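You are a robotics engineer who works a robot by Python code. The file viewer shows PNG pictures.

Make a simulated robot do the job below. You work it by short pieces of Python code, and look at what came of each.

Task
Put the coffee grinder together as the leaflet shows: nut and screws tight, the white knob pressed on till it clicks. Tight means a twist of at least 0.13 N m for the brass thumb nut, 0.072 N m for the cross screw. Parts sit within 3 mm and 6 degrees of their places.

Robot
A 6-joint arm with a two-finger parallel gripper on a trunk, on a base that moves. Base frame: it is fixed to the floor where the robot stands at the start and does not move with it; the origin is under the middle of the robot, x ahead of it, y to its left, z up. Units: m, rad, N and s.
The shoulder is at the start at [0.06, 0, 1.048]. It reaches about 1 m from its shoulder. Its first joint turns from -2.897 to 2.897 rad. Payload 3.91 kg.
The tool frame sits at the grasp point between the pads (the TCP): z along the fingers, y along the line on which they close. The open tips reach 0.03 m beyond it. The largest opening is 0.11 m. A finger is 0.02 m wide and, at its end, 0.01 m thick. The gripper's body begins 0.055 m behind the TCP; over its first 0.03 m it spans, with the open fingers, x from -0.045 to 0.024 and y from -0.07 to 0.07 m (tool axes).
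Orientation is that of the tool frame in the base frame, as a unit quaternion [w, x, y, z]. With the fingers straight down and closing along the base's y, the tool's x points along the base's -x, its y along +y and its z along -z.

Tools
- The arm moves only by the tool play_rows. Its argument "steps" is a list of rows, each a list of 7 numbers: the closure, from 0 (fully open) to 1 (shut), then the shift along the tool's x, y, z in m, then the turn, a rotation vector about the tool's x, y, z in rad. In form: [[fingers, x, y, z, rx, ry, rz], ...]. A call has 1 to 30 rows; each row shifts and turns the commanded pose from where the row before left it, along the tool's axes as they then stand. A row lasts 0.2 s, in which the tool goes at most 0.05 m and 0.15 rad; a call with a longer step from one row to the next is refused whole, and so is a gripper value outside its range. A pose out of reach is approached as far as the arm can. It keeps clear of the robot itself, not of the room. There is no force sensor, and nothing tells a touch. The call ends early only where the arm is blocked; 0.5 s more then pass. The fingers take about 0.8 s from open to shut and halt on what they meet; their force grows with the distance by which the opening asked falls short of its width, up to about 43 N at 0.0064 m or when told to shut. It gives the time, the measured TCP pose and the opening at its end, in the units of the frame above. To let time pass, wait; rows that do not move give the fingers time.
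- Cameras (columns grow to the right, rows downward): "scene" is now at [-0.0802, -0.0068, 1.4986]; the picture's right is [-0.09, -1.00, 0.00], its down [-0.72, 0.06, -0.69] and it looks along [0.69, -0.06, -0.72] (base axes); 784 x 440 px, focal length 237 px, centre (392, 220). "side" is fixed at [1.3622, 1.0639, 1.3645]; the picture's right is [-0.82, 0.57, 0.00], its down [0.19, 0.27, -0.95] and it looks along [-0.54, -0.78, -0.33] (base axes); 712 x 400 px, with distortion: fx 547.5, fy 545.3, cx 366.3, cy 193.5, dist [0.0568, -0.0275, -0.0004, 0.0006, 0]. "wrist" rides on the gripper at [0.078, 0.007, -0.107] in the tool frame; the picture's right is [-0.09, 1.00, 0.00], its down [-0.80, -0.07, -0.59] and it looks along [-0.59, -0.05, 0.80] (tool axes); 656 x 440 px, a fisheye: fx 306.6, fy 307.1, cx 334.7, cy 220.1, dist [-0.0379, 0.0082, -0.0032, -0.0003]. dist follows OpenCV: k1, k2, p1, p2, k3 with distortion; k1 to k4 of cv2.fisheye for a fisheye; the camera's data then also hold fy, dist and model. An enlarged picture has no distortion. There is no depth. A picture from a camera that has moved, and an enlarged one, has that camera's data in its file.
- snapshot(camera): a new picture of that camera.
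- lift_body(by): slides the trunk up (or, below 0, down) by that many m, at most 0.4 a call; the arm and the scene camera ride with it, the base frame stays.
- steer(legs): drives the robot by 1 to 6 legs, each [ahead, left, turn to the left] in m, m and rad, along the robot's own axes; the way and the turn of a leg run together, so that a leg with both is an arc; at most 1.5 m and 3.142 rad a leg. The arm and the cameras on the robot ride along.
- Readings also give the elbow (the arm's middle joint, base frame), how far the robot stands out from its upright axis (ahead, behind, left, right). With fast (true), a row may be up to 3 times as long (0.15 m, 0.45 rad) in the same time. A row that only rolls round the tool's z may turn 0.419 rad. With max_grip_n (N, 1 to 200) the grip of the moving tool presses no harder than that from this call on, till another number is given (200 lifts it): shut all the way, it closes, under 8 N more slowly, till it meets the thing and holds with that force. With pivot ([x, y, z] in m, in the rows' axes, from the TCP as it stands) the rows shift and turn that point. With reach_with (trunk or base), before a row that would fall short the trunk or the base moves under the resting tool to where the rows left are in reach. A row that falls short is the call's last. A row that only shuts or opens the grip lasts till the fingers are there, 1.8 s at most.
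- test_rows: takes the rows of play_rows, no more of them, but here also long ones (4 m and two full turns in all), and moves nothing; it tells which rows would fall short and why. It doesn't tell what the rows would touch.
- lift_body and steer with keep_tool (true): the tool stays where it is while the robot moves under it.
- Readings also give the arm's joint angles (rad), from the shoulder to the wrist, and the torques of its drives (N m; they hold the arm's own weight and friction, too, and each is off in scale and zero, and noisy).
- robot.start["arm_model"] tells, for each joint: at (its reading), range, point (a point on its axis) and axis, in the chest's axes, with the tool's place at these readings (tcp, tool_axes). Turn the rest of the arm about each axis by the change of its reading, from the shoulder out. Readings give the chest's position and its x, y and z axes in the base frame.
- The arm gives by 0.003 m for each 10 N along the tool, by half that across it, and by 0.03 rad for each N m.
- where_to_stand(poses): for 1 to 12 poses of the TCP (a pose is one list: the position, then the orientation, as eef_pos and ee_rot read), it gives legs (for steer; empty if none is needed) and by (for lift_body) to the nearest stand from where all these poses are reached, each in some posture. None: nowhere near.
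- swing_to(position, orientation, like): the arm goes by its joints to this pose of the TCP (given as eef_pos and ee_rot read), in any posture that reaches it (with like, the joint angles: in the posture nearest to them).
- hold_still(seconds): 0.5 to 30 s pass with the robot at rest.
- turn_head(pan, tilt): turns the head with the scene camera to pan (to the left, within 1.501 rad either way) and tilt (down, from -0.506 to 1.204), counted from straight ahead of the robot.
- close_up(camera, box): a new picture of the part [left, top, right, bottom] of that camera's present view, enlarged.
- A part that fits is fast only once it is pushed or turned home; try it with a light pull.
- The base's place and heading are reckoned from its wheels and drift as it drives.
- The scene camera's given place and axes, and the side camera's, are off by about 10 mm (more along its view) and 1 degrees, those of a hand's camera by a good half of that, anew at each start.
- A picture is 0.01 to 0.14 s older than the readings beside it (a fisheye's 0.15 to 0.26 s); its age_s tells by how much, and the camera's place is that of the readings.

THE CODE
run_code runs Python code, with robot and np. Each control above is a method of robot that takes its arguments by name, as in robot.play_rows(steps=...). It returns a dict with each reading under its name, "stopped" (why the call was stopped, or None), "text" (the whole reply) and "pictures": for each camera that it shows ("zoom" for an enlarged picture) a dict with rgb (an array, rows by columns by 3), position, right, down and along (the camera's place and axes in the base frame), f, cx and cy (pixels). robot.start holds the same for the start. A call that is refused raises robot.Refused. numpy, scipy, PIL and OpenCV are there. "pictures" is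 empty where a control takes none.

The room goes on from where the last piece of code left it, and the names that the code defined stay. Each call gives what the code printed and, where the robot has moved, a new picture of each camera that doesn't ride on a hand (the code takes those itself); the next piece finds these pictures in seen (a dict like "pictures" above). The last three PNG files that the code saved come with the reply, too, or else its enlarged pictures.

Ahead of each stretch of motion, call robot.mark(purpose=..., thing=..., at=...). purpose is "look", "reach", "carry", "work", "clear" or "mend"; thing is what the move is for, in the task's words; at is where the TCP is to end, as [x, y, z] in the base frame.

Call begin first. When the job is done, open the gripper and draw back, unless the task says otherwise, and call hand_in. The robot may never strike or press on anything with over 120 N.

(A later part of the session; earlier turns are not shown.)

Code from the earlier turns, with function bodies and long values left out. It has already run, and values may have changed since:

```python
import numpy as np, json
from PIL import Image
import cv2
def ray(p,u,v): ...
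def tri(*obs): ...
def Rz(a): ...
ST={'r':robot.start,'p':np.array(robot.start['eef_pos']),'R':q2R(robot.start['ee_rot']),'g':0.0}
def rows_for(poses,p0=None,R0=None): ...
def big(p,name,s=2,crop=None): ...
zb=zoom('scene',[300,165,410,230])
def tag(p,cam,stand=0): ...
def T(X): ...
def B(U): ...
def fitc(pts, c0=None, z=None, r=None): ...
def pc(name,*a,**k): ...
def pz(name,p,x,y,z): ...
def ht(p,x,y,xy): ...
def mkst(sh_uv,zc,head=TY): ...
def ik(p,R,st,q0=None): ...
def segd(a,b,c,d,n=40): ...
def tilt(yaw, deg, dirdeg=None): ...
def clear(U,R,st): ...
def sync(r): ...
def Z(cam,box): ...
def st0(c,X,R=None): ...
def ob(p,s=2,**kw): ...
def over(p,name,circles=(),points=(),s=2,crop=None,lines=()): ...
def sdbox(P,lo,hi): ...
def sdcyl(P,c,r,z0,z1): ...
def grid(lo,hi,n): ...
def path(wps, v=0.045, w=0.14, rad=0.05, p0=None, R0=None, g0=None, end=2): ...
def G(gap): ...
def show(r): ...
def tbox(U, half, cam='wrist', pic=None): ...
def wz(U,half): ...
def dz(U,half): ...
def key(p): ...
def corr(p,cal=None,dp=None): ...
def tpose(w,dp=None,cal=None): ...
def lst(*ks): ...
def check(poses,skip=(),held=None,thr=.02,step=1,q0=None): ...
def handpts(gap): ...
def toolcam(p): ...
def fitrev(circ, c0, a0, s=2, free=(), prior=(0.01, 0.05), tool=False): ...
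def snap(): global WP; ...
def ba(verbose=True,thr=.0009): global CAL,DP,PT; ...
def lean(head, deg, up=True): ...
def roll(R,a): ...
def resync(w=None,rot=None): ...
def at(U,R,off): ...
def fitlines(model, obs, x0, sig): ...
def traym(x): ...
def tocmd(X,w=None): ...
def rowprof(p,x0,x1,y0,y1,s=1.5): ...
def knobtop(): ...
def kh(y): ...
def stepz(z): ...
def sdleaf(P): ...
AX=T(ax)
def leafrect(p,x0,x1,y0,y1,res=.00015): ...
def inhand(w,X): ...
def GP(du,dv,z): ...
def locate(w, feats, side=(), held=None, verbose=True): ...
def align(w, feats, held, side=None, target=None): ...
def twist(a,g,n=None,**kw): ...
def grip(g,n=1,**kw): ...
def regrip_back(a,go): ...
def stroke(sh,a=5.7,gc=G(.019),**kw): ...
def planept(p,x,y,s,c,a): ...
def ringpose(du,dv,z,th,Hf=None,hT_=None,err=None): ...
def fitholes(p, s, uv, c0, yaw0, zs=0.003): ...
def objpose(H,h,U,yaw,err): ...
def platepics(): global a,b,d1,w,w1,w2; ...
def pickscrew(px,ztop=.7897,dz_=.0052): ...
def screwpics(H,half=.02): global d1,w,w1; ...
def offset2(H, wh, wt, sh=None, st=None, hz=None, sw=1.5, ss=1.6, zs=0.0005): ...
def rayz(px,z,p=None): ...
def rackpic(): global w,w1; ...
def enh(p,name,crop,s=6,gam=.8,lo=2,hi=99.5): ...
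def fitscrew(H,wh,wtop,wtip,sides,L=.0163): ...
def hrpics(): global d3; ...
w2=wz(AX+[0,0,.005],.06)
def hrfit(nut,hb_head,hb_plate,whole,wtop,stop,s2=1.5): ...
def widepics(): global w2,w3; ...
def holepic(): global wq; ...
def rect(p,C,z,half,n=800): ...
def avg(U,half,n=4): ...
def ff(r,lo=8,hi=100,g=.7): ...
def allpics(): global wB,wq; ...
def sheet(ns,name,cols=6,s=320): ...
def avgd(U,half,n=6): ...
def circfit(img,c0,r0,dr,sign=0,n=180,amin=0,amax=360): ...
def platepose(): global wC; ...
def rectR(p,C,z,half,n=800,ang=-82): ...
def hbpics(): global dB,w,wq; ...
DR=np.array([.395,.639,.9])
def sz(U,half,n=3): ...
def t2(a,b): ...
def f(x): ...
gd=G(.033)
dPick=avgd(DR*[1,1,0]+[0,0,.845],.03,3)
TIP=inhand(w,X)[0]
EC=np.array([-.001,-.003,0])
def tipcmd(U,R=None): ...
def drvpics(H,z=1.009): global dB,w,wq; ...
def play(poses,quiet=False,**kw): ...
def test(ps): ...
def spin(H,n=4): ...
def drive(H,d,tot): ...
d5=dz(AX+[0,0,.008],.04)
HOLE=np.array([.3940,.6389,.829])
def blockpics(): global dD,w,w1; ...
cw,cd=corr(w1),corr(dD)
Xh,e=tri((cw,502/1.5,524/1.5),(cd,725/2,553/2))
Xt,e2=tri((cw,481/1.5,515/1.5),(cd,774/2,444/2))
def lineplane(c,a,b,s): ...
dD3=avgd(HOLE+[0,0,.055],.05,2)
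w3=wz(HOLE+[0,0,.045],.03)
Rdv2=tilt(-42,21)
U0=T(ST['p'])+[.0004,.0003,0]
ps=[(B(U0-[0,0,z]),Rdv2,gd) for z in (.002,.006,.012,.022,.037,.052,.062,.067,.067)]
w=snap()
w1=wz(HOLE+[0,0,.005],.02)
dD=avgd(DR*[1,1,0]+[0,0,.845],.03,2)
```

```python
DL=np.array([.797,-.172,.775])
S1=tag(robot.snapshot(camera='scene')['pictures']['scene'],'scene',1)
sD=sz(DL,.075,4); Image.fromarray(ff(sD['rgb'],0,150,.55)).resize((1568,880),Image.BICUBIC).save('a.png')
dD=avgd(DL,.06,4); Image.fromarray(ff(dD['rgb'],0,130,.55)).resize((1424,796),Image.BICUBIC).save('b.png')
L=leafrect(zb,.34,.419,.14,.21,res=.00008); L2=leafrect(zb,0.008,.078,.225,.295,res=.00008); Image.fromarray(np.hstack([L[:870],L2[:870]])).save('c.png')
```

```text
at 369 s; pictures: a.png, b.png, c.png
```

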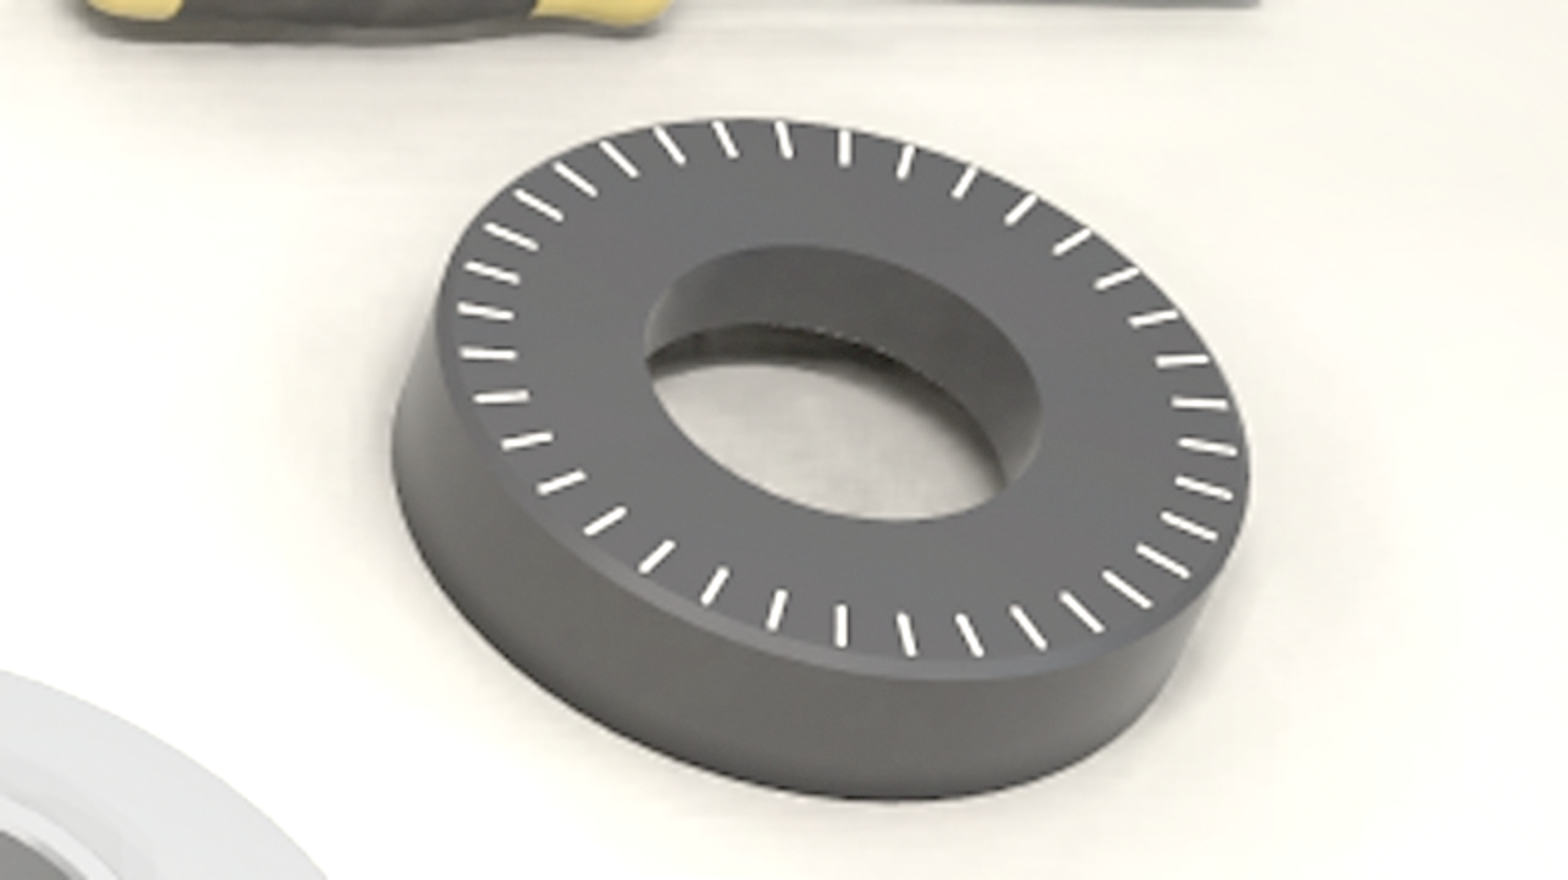

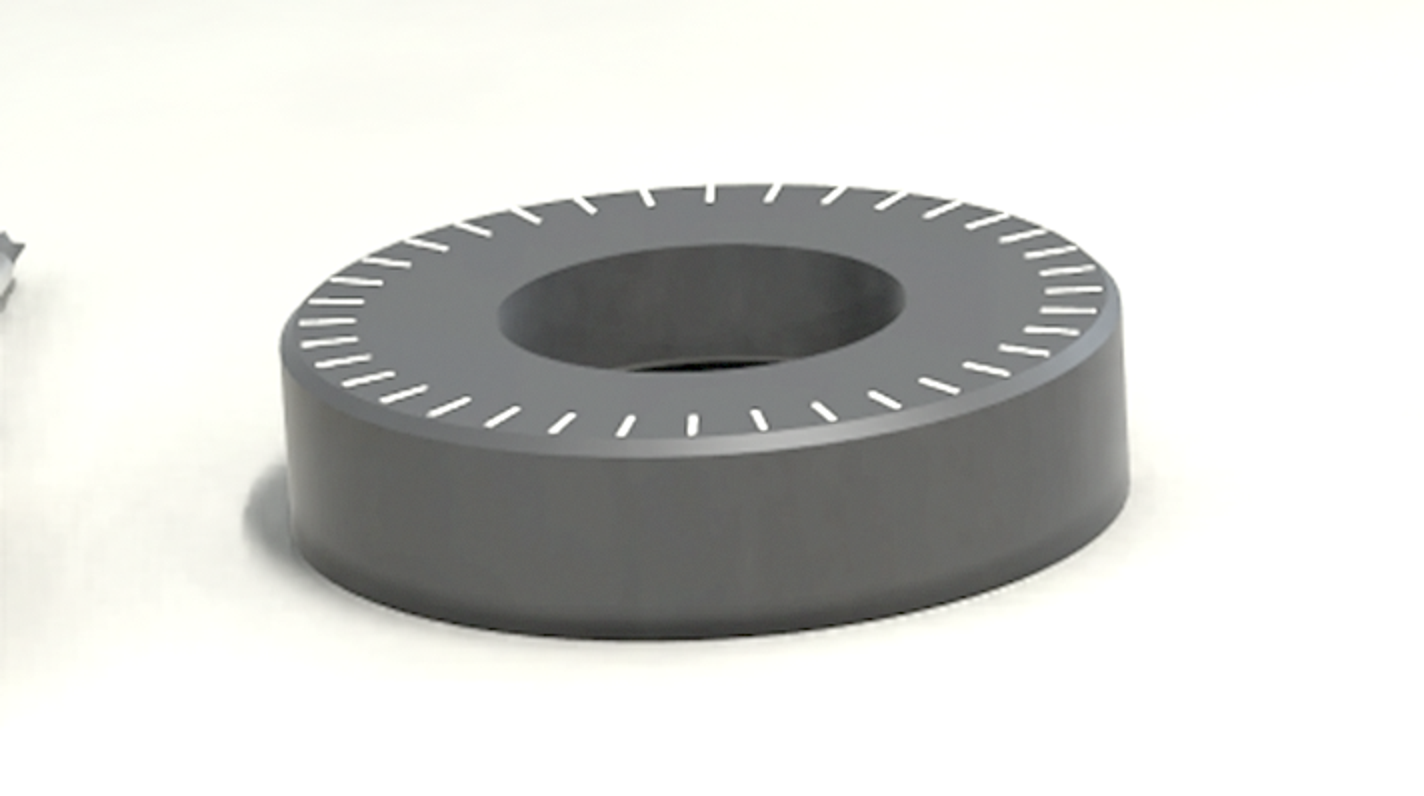

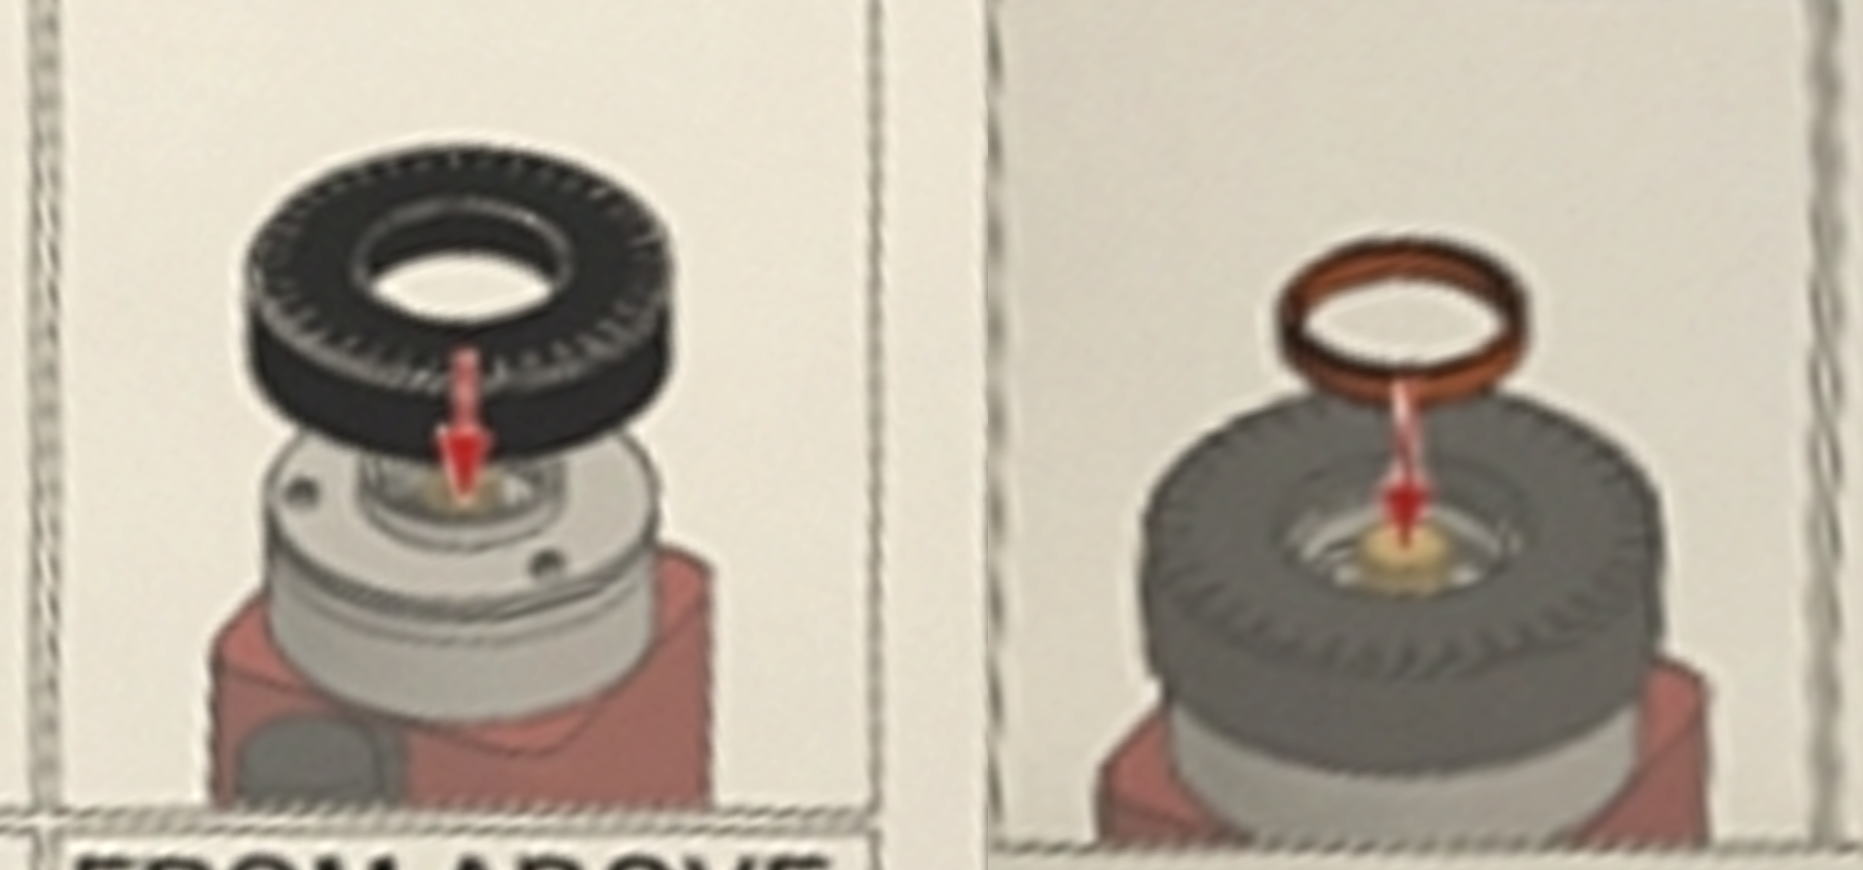

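```python
circ=[
 [sD,0,.029,[(645,335),(680,272),(790,244),(900,262),(1000,326),(1043,405),(1005,487),(893,521),(780,497),(690,435)]],
 [dD,0,.029,[(499,318),(560,270),(720,243),(850,256),(906,298),(850,345),(680,373),(560,358)]],
 [sD,-.017,.029,[(690,331),(760,323),(850,336),(920,368),(975,420)]],
 [sD,-.028,.060,[(391,452),(420,555),(520,672),(700,768),(893,800),(1060,765),(1150,690)]],
 [dD,-.028,.060,[(310,560),(450,618),(650,640),(850,622),(1030,572),(1110,520)]],
 [sD,-.002,.060,[(455,425),(540,540),(700,638),(945,681),(1120,650),(1215,577)]],
 [dD,-.002,.060,[(300,390),(450,443),(650,458),(850,440),(1030,394),(1100,350)]],
]
c,a,hr=fitrev(circ,B(np.array([.797,-.172,.788])),[0,0,1],s=2,free=[(0,'r'),(1,'r'),(2,'h'),(3,'h'),(3,'r'),(4,'h'),(4,'r'),(5,'r'),(6,'r'),(5,'h'),(6,'h')],prior=(.01,.002))
DC=T(c)
```

```text
c [ 0.7994 -0.1737  0.7899] +- [0.09 0.17 0.13] axis [-0.0007  0.0011  1.    ] h,r [[0.0, 0.0299], [0.0, 0.0294], [-0.0166, 0.029], [-0.0306, 0.0599], [-0.0295, 0.0606], [-0.0038, 0.0607], [-0.002, 0.0617]] rms px 0.83
at 369 s; pictures: none, as the robot has not moved
```

```python
U0=T(ST['p'])-[0,0,.0052]; p0=B(U0); go=G(.066)
RDL=tilt(-130,0); dirg=np.array([np.cos(np.radians(140)),np.sin(np.radians(140)),0])
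gpD=DC*[1,1,0]+dirg*.0451+[0,0,.827]-EC
rel=[(B(U0+[0,0,.002]),Rdv2,gd),(p0,Rdv2,gd),(p0,Rdv2,gd),(p0,Rdv2,G(.048)),(p0,Rdv2,go)]
ps=path([(U0+[0,0,.10],Rdv2,go),(np.array([.53,.50,1.125]),tilt(-60,12),go),(np.array([.64,.14,1.11]),tilt(-105,3),G(.05)),(gpD+[-.015,.03,.13],RDL,G(.05)),(gpD,RDL,G(.05))],rad=.04,p0=p0,R0=Rdv2,end=3)
check(rel+ps,thr=.025); print(len(ps))
print(robot.test_rows(steps=rows_for(ps[:30]))['text'])
```

```text
n 33 close: {('finger', 'driver'): (-0.009, 0), ('body', 'driver'): (0.01, 1), ('finger', 'dial'): (0.007, 32)} 
 qmin [-1.38  0.26  0.    0.59 -0.5   0.7   1.61] qmax [0.61 1.42 0.   1.97 0.   1.18 2.53] maxstep 0.14
28
every row is in reach
at 369 s; pictures: scene, side
```

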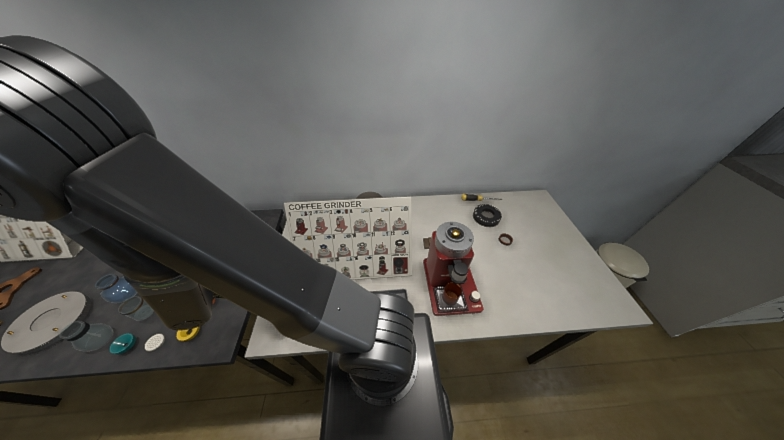

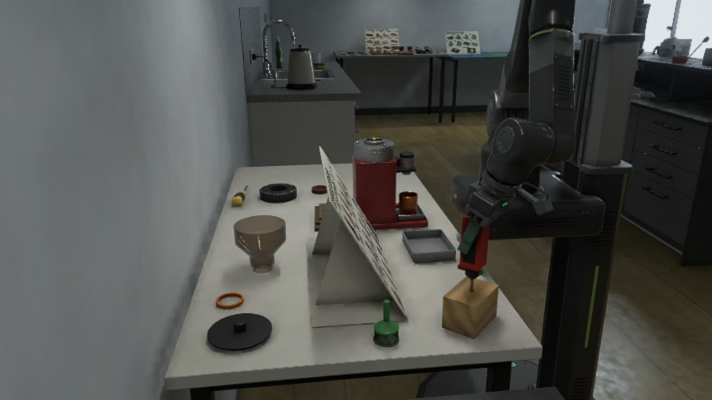

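```python
play(rel[:3],quiet=True)
robot.mark(purpose='clear',thing='screwdriver',at=B(U0+[0,0,.1]).tolist())
play(rel[3:]+ps[:3],quiet=True)
robot.mark(purpose='reach',thing='black dial ring',at=B(gpD-[0,0,.017]).tolist())
play(ps[3:]+[ps[-1]]*2)
w=snap(); w1=wz(DC,.075); Image.fromarray(ff(w1['rgb'],0,150,.55)).resize((984,984),Image.BICUBIC).save('a.png')
dD=avgd(DR,.11,1); Image.fromarray(ff(dD['rgb'],0,200,.7)).save('b.png')
```

```text
t 377.6 U [ 0.7653 -0.1452  0.8254] gap 0.0497 stop None err [-0.6 -3.5 -1.6] rot [0.    0.    0.004] chest z 1.115
  q [0.609, 1.415, 0.0, 0.595, -0.002, 1.129, 1.658] tau [-0.36, -43.98, -0.29, -8.08, -0.98, -0.08, 0.02]
tcp est [ 0.7652 -0.1457  0.8249] read-cam [0.3 0.9 1.1] est-cmd [-0.7 -3.9 -2.1] rot [-0.0008  0.0035  0.0011]
at 378 s; pictures: scene, side, a.png, b.png
```

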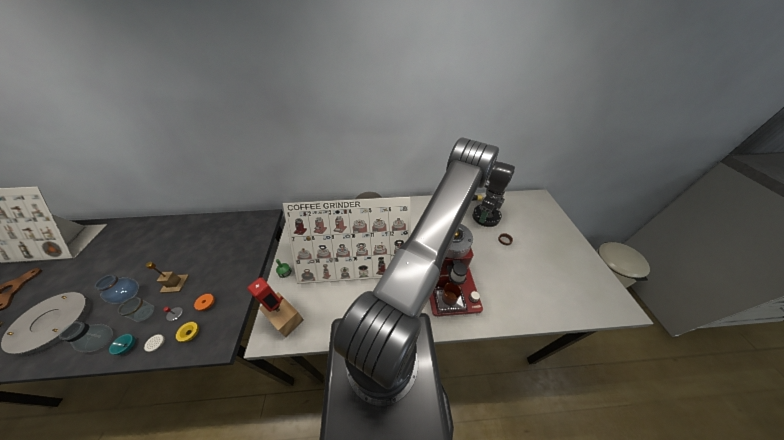

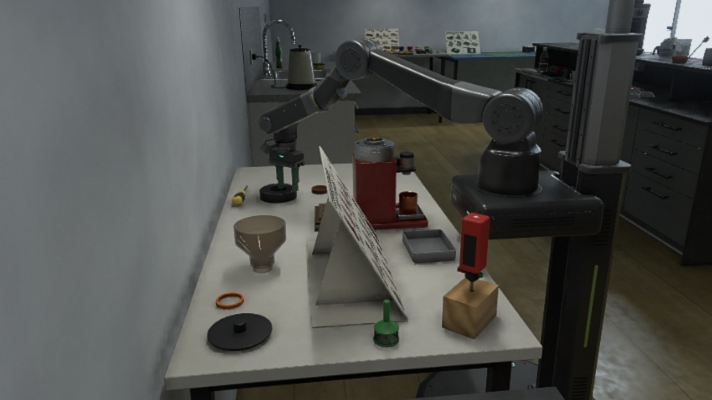

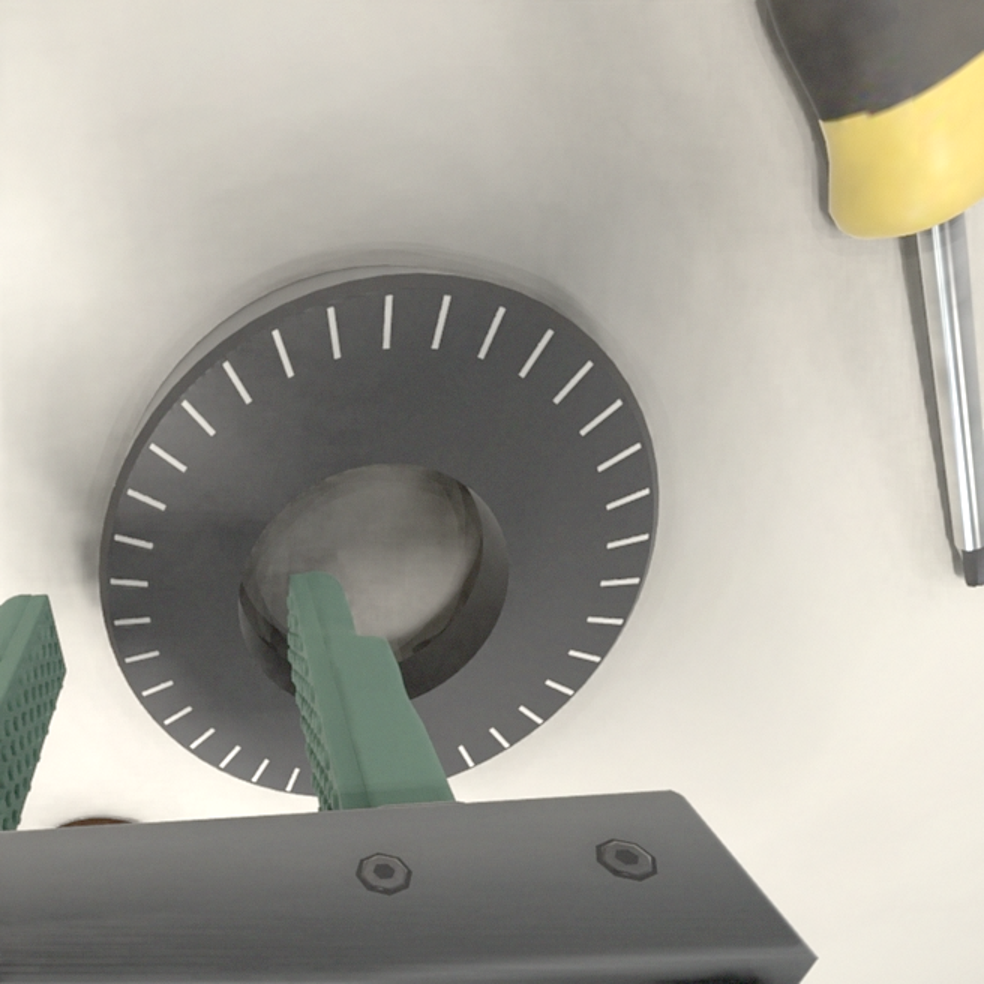

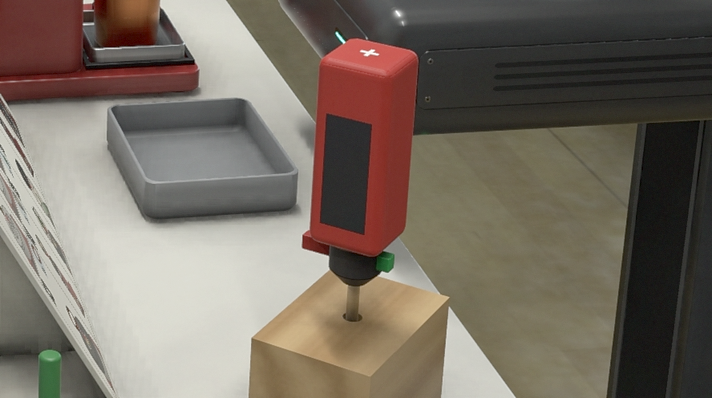

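```python
def ticks(p,c,a,r=.0535,tol=.006,show_=None):
    q=corr(p); g_=np.asarray(p['rgb'],np.float32); m=g_.min(2); bg=cv2.morphologyEx(m,cv2.MORPH_OPEN,np.ones((11,11),np.uint8)); th=(m-bg>22)&(bg<70)&(m>2*bg)
    n,lab,st,cen=cv2.connectedComponentsWithStats(th.astype(np.uint8)); out=[]
    for i in range(1,n):
        if st[i,4]<12: continue
        ys,xs=np.nonzero(lab==i); P=[]
        v=np.c_[xs,ys]+.5; u_,s_,vt=np.linalg.svd(v-v.mean(0),full_matrices=False); t_=(v-v.mean(0))@vt[0]
        e=[v.mean(0)+vt[0]*t_.min(),v.mean(0)+vt[0]*t_.max()]; rr=[]
        for x in e:
            o,d=ray(q,*x); X=o+d*((c-o)@a)/(d@a); rr.append(np.linalg.norm(X-c))
        if abs(np.mean(rr)-r)<tol and .006<abs(rr[0]-rr[1])<.012: out.append(v.mean(0))
    return np.array(out)
tk=ticks(w1,B(DC),np.array([0,0,1.])); print(len(tk))
c,a,hr=fitrev([[w1,0,.0535,tk,1],[w1,0,.0297,[(240,600),(262,535),(320,482),(400,464),(470,488),(509,565),(490,635),(440,683),(268,670)],1.5]],B(DC),[0,0,1],free=[(0,'r'),(1,'r')],prior=([.01,.01,.0003],.002))
print(inhand(w,c)[0]); RTK=hr[0][1]
```

```text
32
c [ 0.799  -0.1743  0.7899] +- [0.14 0.14 0.3 ] axis [0.0006 0.0002 1.    ] h,r [[0.0, 0.0536], [0.0, 0.0293]] rms px 0.49
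[-0.0001  0.0444  0.0348]
at 378 s; pictures: none, as the robot has not moved
```

```python
U0=T(ST['p'])-[0,0,.0145]; p0=B(U0); gdl=G(.025)
play([(B(U0+[0,0,.007]),RDL,G(.05)),(B(U0+[0,0,.0015]),RDL,G(.045)),(p0,RDL,G(.039)),(p0,RDL,G(.034)),(p0,RDL,G(.030)),(p0,RDL,gdl)])
def dialfit(c0,a0=None,name='a.png',prior=(.01,.05)):
    global w,w1
    w=snap(); tt,RR=tpose(w); c=tt+RR@c0; a=-RR[:,2] if a0 is None else RR@a0
    w1=wz(T(c),.07); tk=ticks(w1,c,a)
    c,a,hr=fitrev([[w1,0,RTK,tk,1]],c,a,prior=prior); h=RR.T@(c-tt); ah=RR.T@a; print(len(tk),'in hand',(h*1000).round(1),ah.round(4))
    wb=dict(w1); wb['rgb']=ff(w1['rgb'],0,170,.55); over(wb,name,circles=[(c,.0295)],s=1.5)
    return c,a,h,ah
c,a,DH,DA=dialfit(np.array([0,.0444,.020]))
```

```text
t 379.5 U [ 0.7658 -0.1459  0.8113] gap 0.0317 stop None err [-0.1 -4.1 -1.2] rot [0.006 0.002 0.002] chest z 1.115
  q [0.609, 1.438, 0.0, 0.586, 0.003, 1.117, 1.655] tau [-0.22, -44.32, -0.34, -8.18, -1.0, -0.13, 0.06]
tcp est [ 0.7649 -0.145   0.8111] read-cam [ 1.7 -1.9  0.4] est-cmd [-1.  -3.2 -1.4] rot [0.0058 0.0004 0.0023]
c [ 0.799  -0.1736  0.7897] +- [0.08 0.11 0.21] axis [ 0.0071 -0.0035  1.    ] h,r [[0.0, 0.0536]] rms px 0.22
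30 in hand [-0.2 44.6 21.2] [ 0.0061  0.0038 -1.    ]
at 380 s; pictures: scene, side, a.png
```

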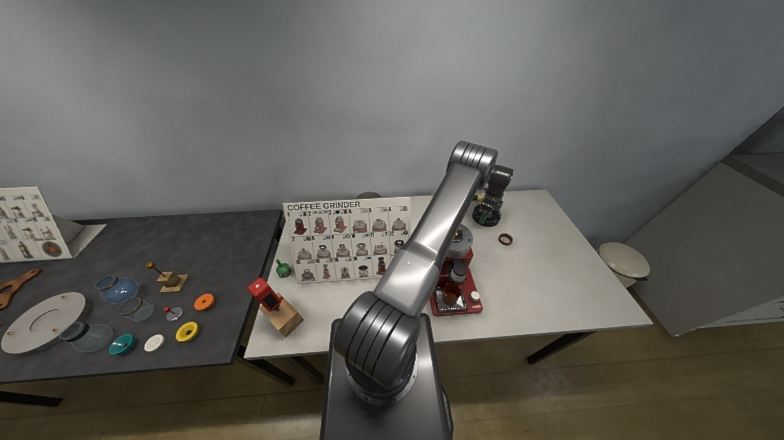

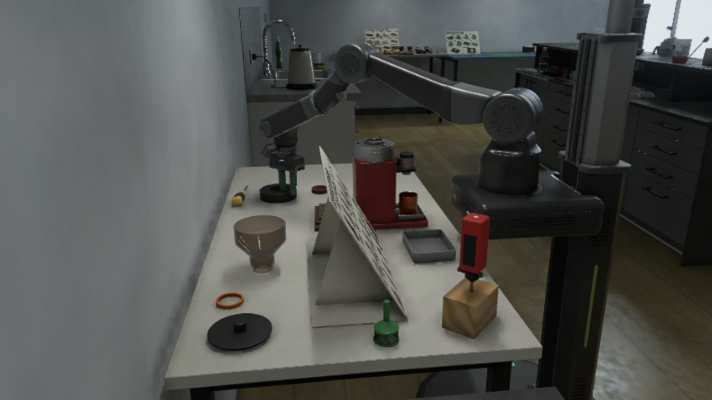

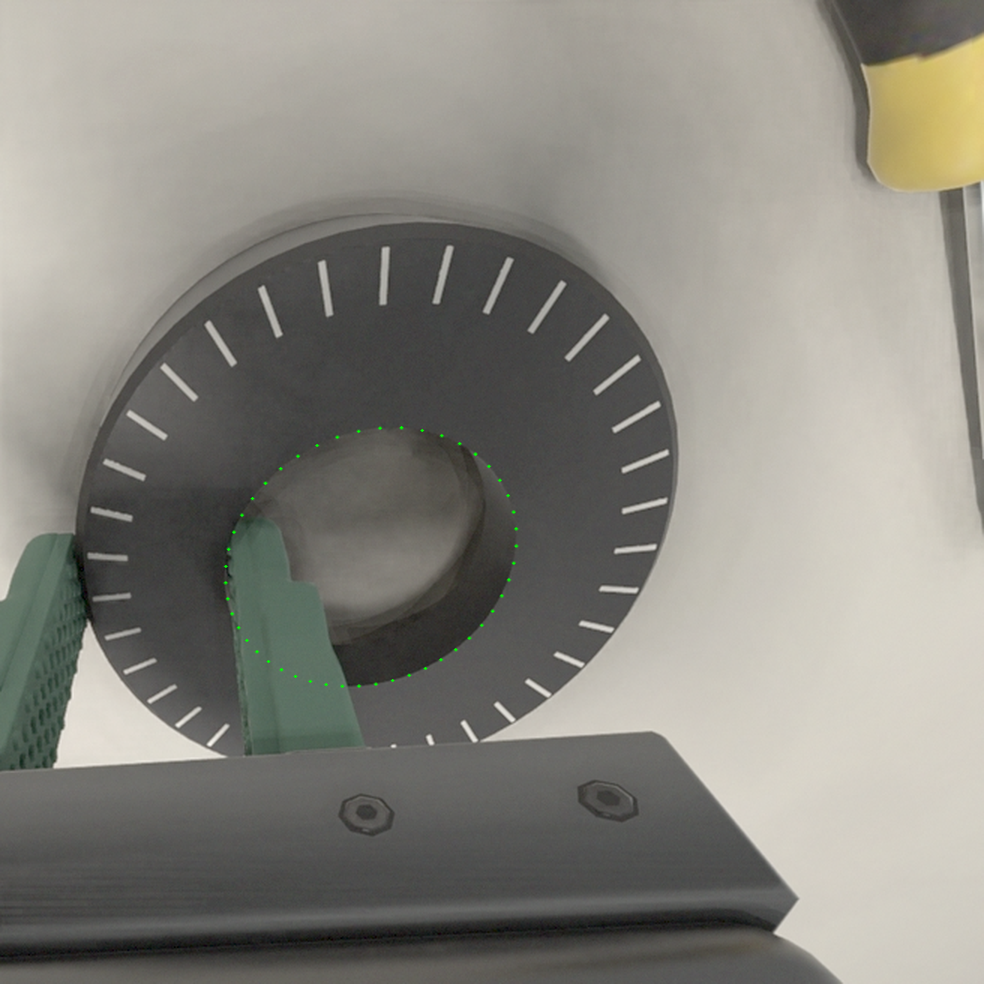

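```python
hvD=AX*[1,1,0]+[0,0,1.056]-T(RDL@DH)-EC
robot.mark(purpose='carry',thing='black dial ring',at=B(hvD-[0,0,.038]).tolist())
play([(B(U0+[0,0,z]),RDL,gdl) for z in (.004,.015,.03,.038,.038)])
c,a,DH,DA=dialfit(DH,DA)
```

```text
t 380.7 U [ 0.7658 -0.1455  0.849 ] gap 0.0317 stop None err [-0.1 -3.8 -1.5] rot [0.006 0.002 0.002] chest z 1.115
  q [0.609, 1.377, 0.0, 0.607, 0.003, 1.159, 1.655] tau [-0.2, -44.48, -0.38, -8.62, -1.06, -0.09, 0.05]
tcp est [ 0.7656 -0.1453  0.8491] read-cam [ 0.5 -0.5 -0.2] est-cmd [-0.3 -3.5 -1.4] rot [ 0.0039 -0.0001  0.0016]
c [ 0.7996 -0.174   0.8278] +- [0.08 0.11 0.21] axis [ 0.0055 -0.0012  1.    ] h,r [[0.0, 0.0536]] rms px 0.17
30 in hand [-0.2 44.6 21.2] [ 0.0057  0.0027 -1.    ]
at 381 s; pictures: scene, side, a.png
```

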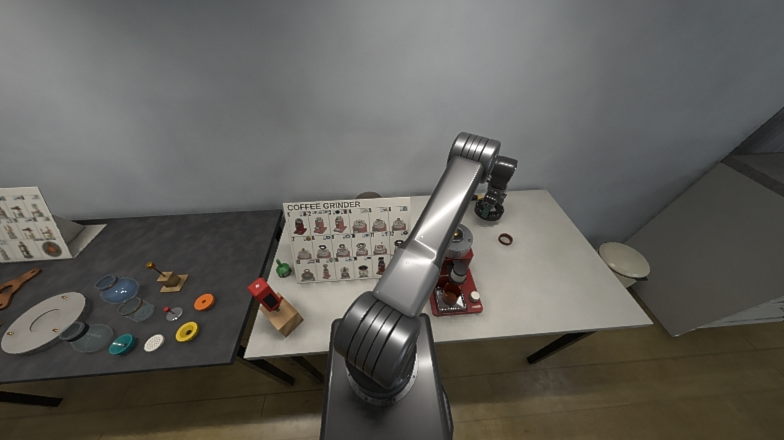

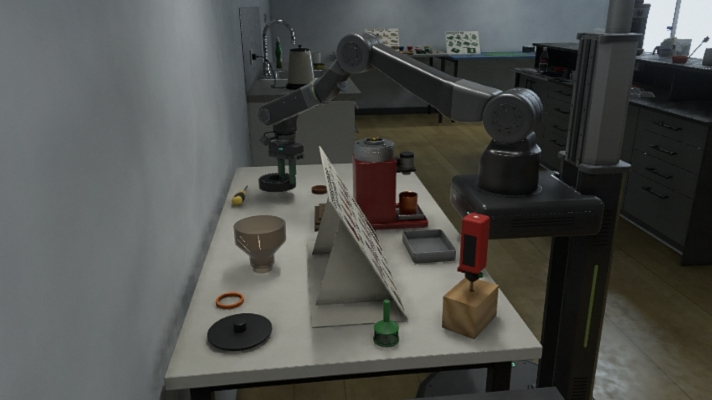

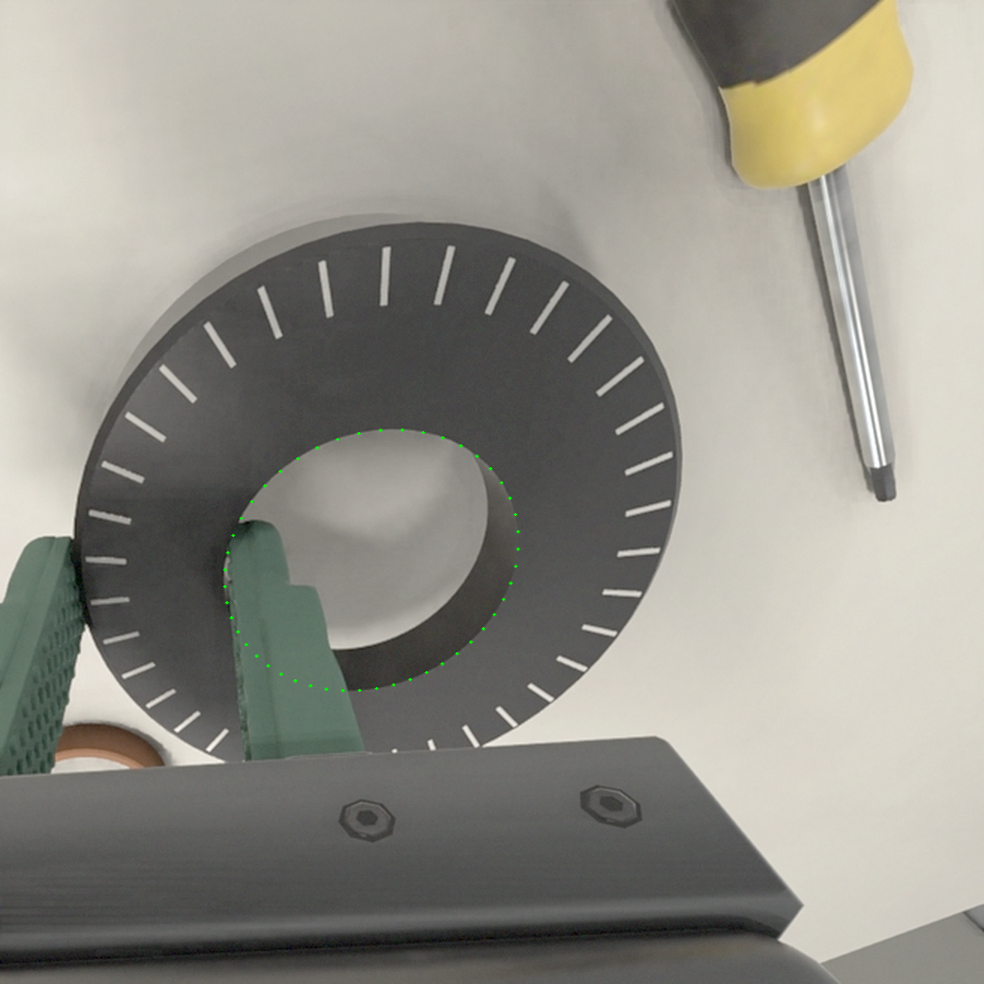

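```python
hvD=AX*[1,1,0]+[0,0,1.036]-T(RDL@DH)-EC+[0,.0003,0]
U1=T(ST['p'])
ps=path([(U1+[-.04,.04,.14],RDL,gdl),(np.array([.62,-.005,1.10]),RDL,gdl),(hvD+[.012,-.012,.045],RDL,gdl),(hvD+[0,0,.02],RDL,gdl),(hvD,RDL,gdl)],rad=.025,end=3)
check(ps,thr=.025,skip=('dial',),held=.032); test(ps)
for p,R,_ in ps:
    cc=T(p+R@DH); print((cc-[AX[0],AX[1],.03]).round(3),end=' ')
```

```text
n 15 close: {('finger', 'nut'): (0.014, 14), ('finger', 'shaft'): (0.024, 14), ('finger', 'collar'): (0.018, 14)} 
 qmin [ 0.43  0.28  0.    0.69 -0.    0.85  1.67] qmax [ 0.6   1.31  0.    1.97 -0.    1.18  1.84] maxstep 0.13
every row is in reach
[ 0.279 -0.255  0.822] [ 0.268 -0.244  0.861] [ 0.257 -0.233  0.9  ] [ 0.244 -0.22   0.937] [ 0.221 -0.199  0.965] [ 0.197 -0.177  0.99 ] [ 0.172 -0.154  1.015] [ 0.147 -0.132  1.04 ] [ 0.118 -0.105  1.049] [ 0.087 -0.077  1.05 ] [ 0.057 -0.049  1.05 ] [ 0.026 -0.02   1.05 ] [ 0.007 -0.002  1.035] [0.001 0.003 1.016] [0.001 0.003 1.006]
at 381 s; pictures: scene, side
```

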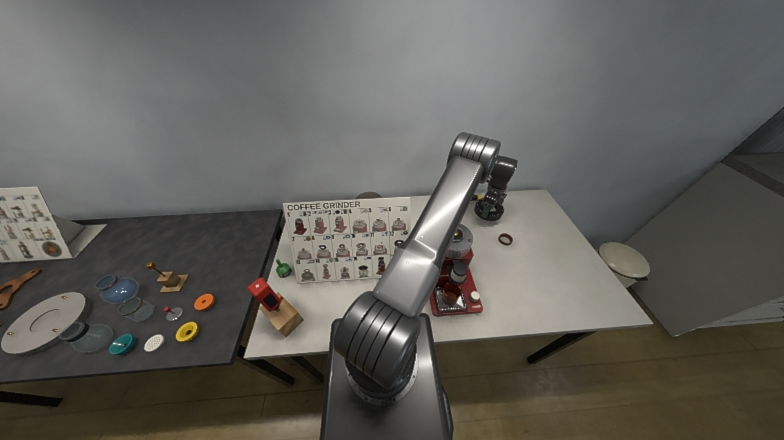

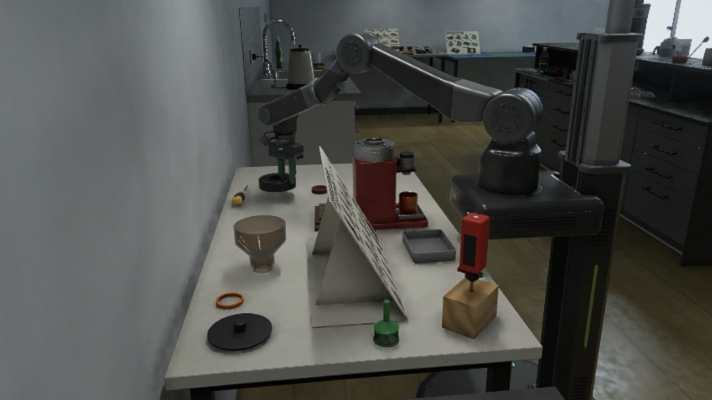

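```python
play(ps+[ps[-1]]*2)
def dialpics():
    global c,a,DH,DA,d5,w2
    c,a,DH,DA=dialfit(DH,DA); print('dial-AX',((T(c)-AX*[1,1,0])*1000).round(1))
    d5=avgd(AX+[0,0,.012],.045,3); Image.fromarray(ff(d5['rgb'],0,160,.6)).resize((1780,995),Image.BICUBIC).save('b.png')
    w2=avg(AX+[0,0,.015],.036,2); Image.fromarray(ff(rectR(w2,AX,1.0118,.04,1200,-90),0,170,.6)).save('c.png')
dialpics()
```

```text
t 384.9 U [0.4813 0.12   1.0541] gap 0.0317 stop None err [-0.3 -2.8 -3.1] rot [0.006 0.002 0.002] chest z 1.1153
  q [0.449, 0.339, 0.0, 1.957, 0.005, 0.848, 1.813] tau [-0.26, -16.63, -0.27, -6.67, -0.9, -0.09, 0.0]
tcp est [0.4811 0.1201 1.0541] read-cam [ 0.3 -0.2  0. ] est-cmd [-0.4 -2.7 -3.1] rot [ 0.0053 -0.0008  0.0014]
c [0.5153 0.0914 1.0328] +- [0.08 0.11 0.21] axis [ 0.007  -0.0032  1.    ] h,r [[0.0, 0.0536]] rms px 0.20
30 in hand [-0.2 44.6 21.1] [ 0.0066  0.0047 -1.    ]
dial-AX [   0.7    0.8 1032.8]
at 385 s; pictures: scene, side, a.png, b.png, c.png
```

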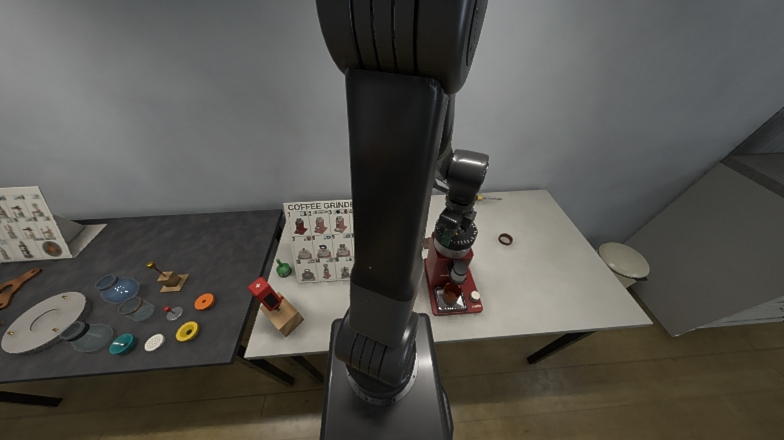

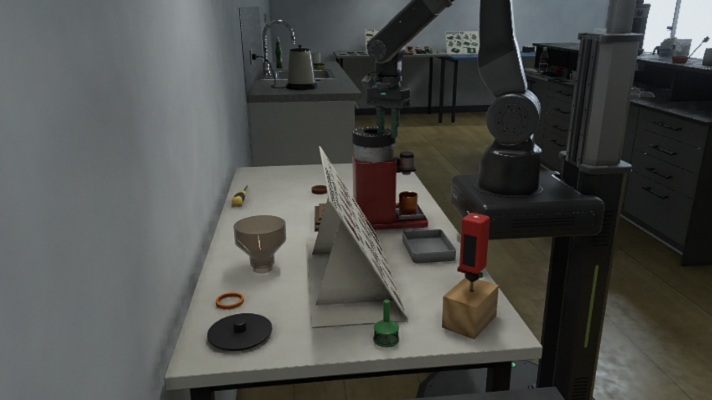

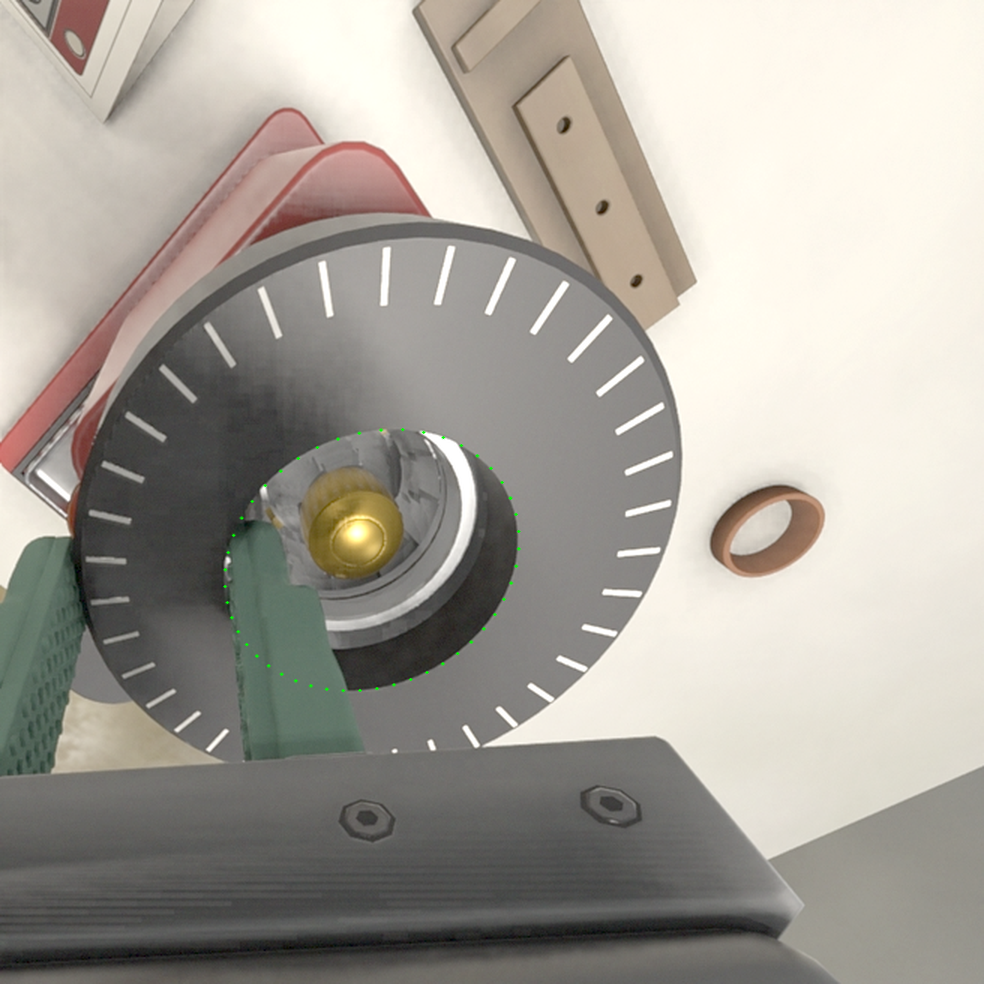

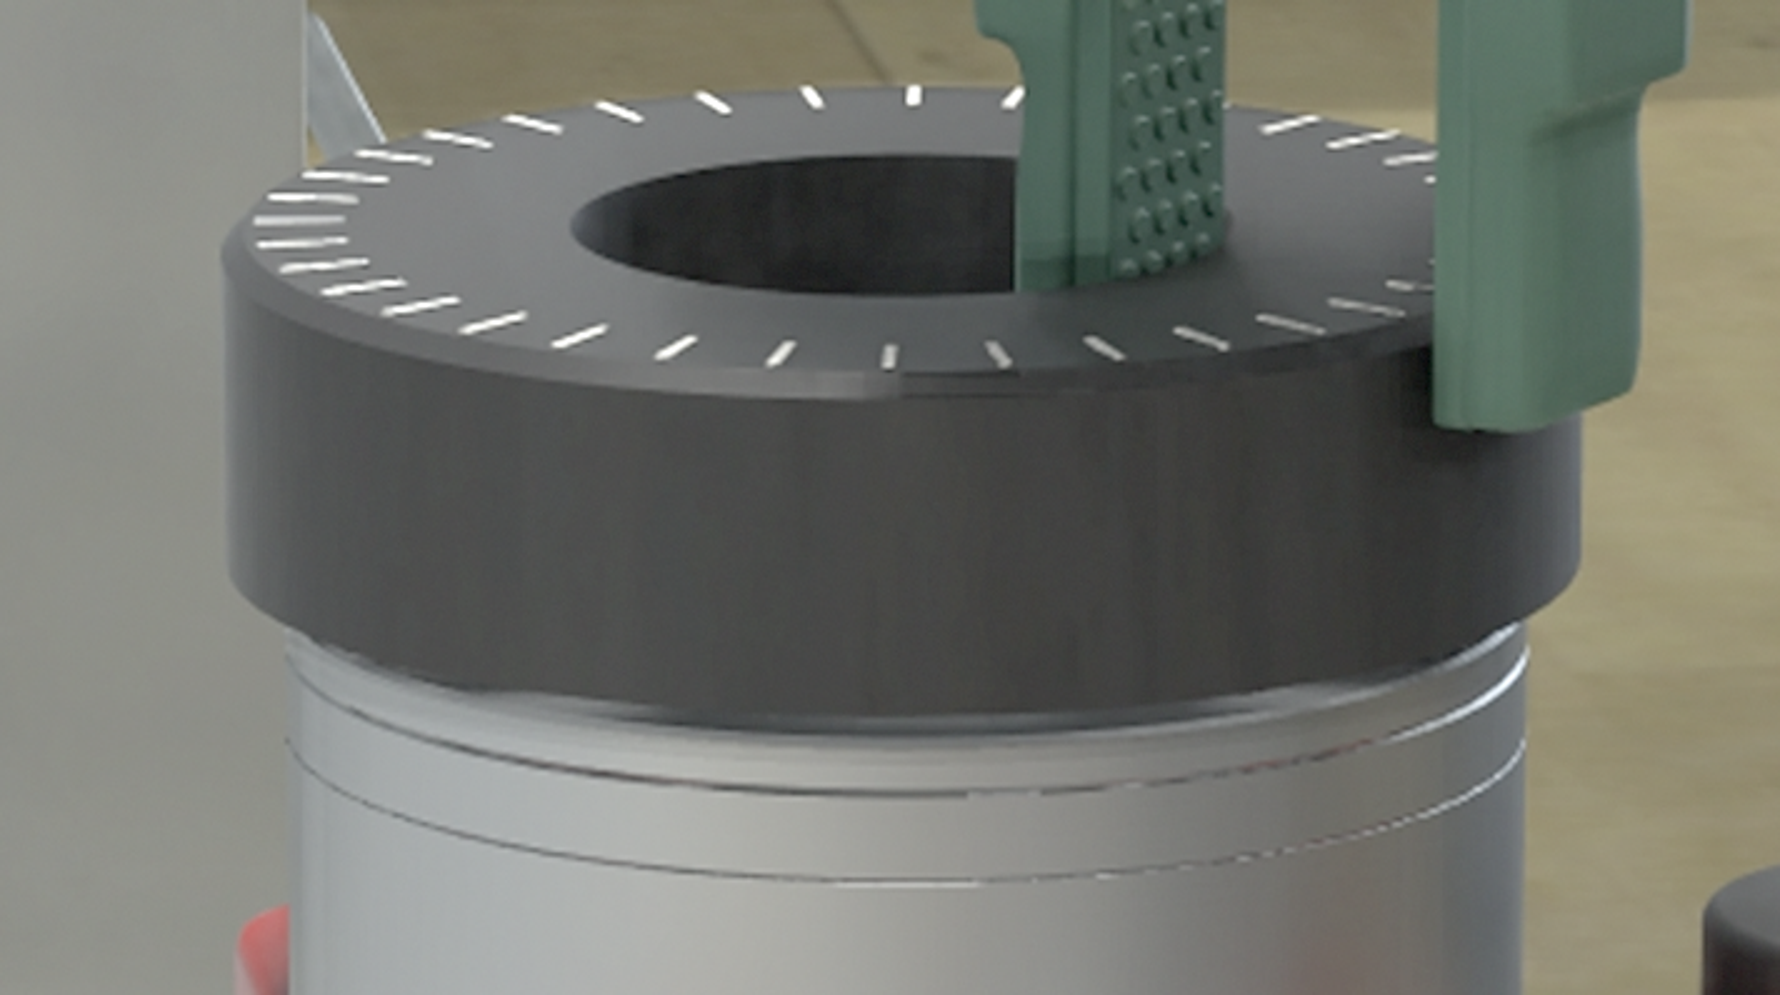

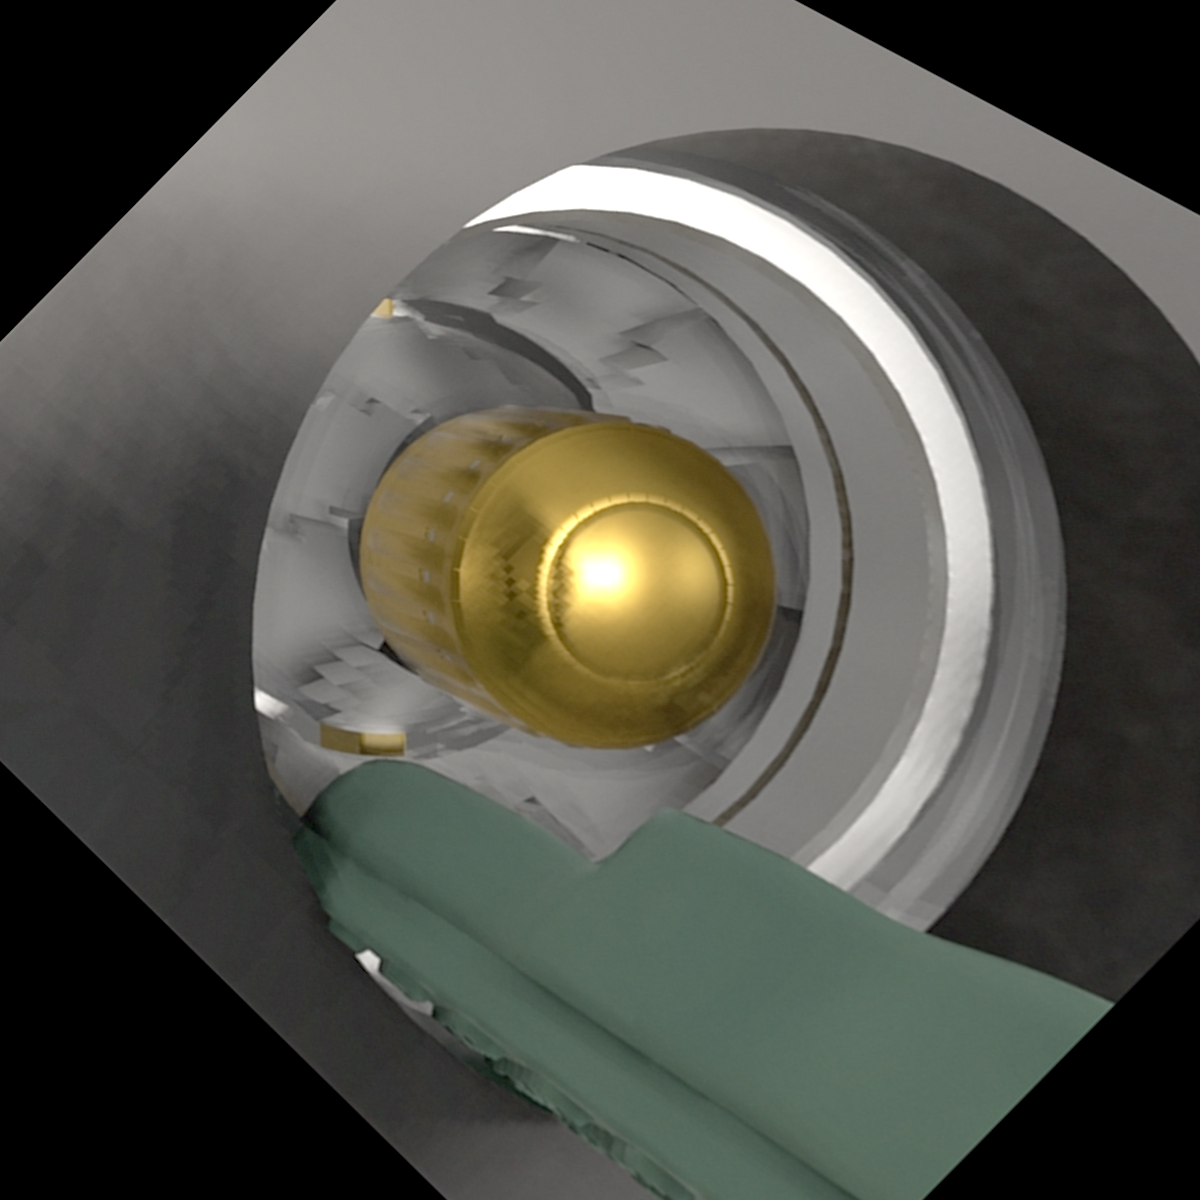

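```python
U0=T(ST['p']); d=np.array([-.0001,-.0003,-.0095])
play([(B(U0+d*[min(1,3*f),min(1,3*f),f]),RDL,gdl) for f in (.15,.35,.55,.78,1,1)]); dialpics()
```

```text
t 386.2 U [0.4816 0.1193 1.047 ] gap 0.0317 stop None err [ 0.2 -3.2 -0.7] rot [ 0.003  0.003 -0.   ] chest z 1.1153
  q [0.447, 0.36, 0.0, 1.965, 0.003, 0.819, 1.819] tau [-0.69, -16.02, -0.35, -6.55, -0.72, -0.26, 0.02]
tcp est [0.4813 0.1192 1.0464] read-cam [0.7 0.1 1.3] est-cmd [-0.1 -3.3 -1.3] rot [ 0.0026  0.0016 -0.002 ]
c [0.5153 0.0904 1.0251] +- [0.08 0.11 0.21] axis [ 0.0098 -0.0003  1.    ] h,r [[0.0, 0.0536]] rms px 0.24
30 in hand [-0.2 44.7 21.1] [ 0.0071  0.0048 -1.    ]
dial-AX [   0.8   -0.3 1025.1]
at 386 s; pictures: scene, side, a.png, b.png, c.png
```

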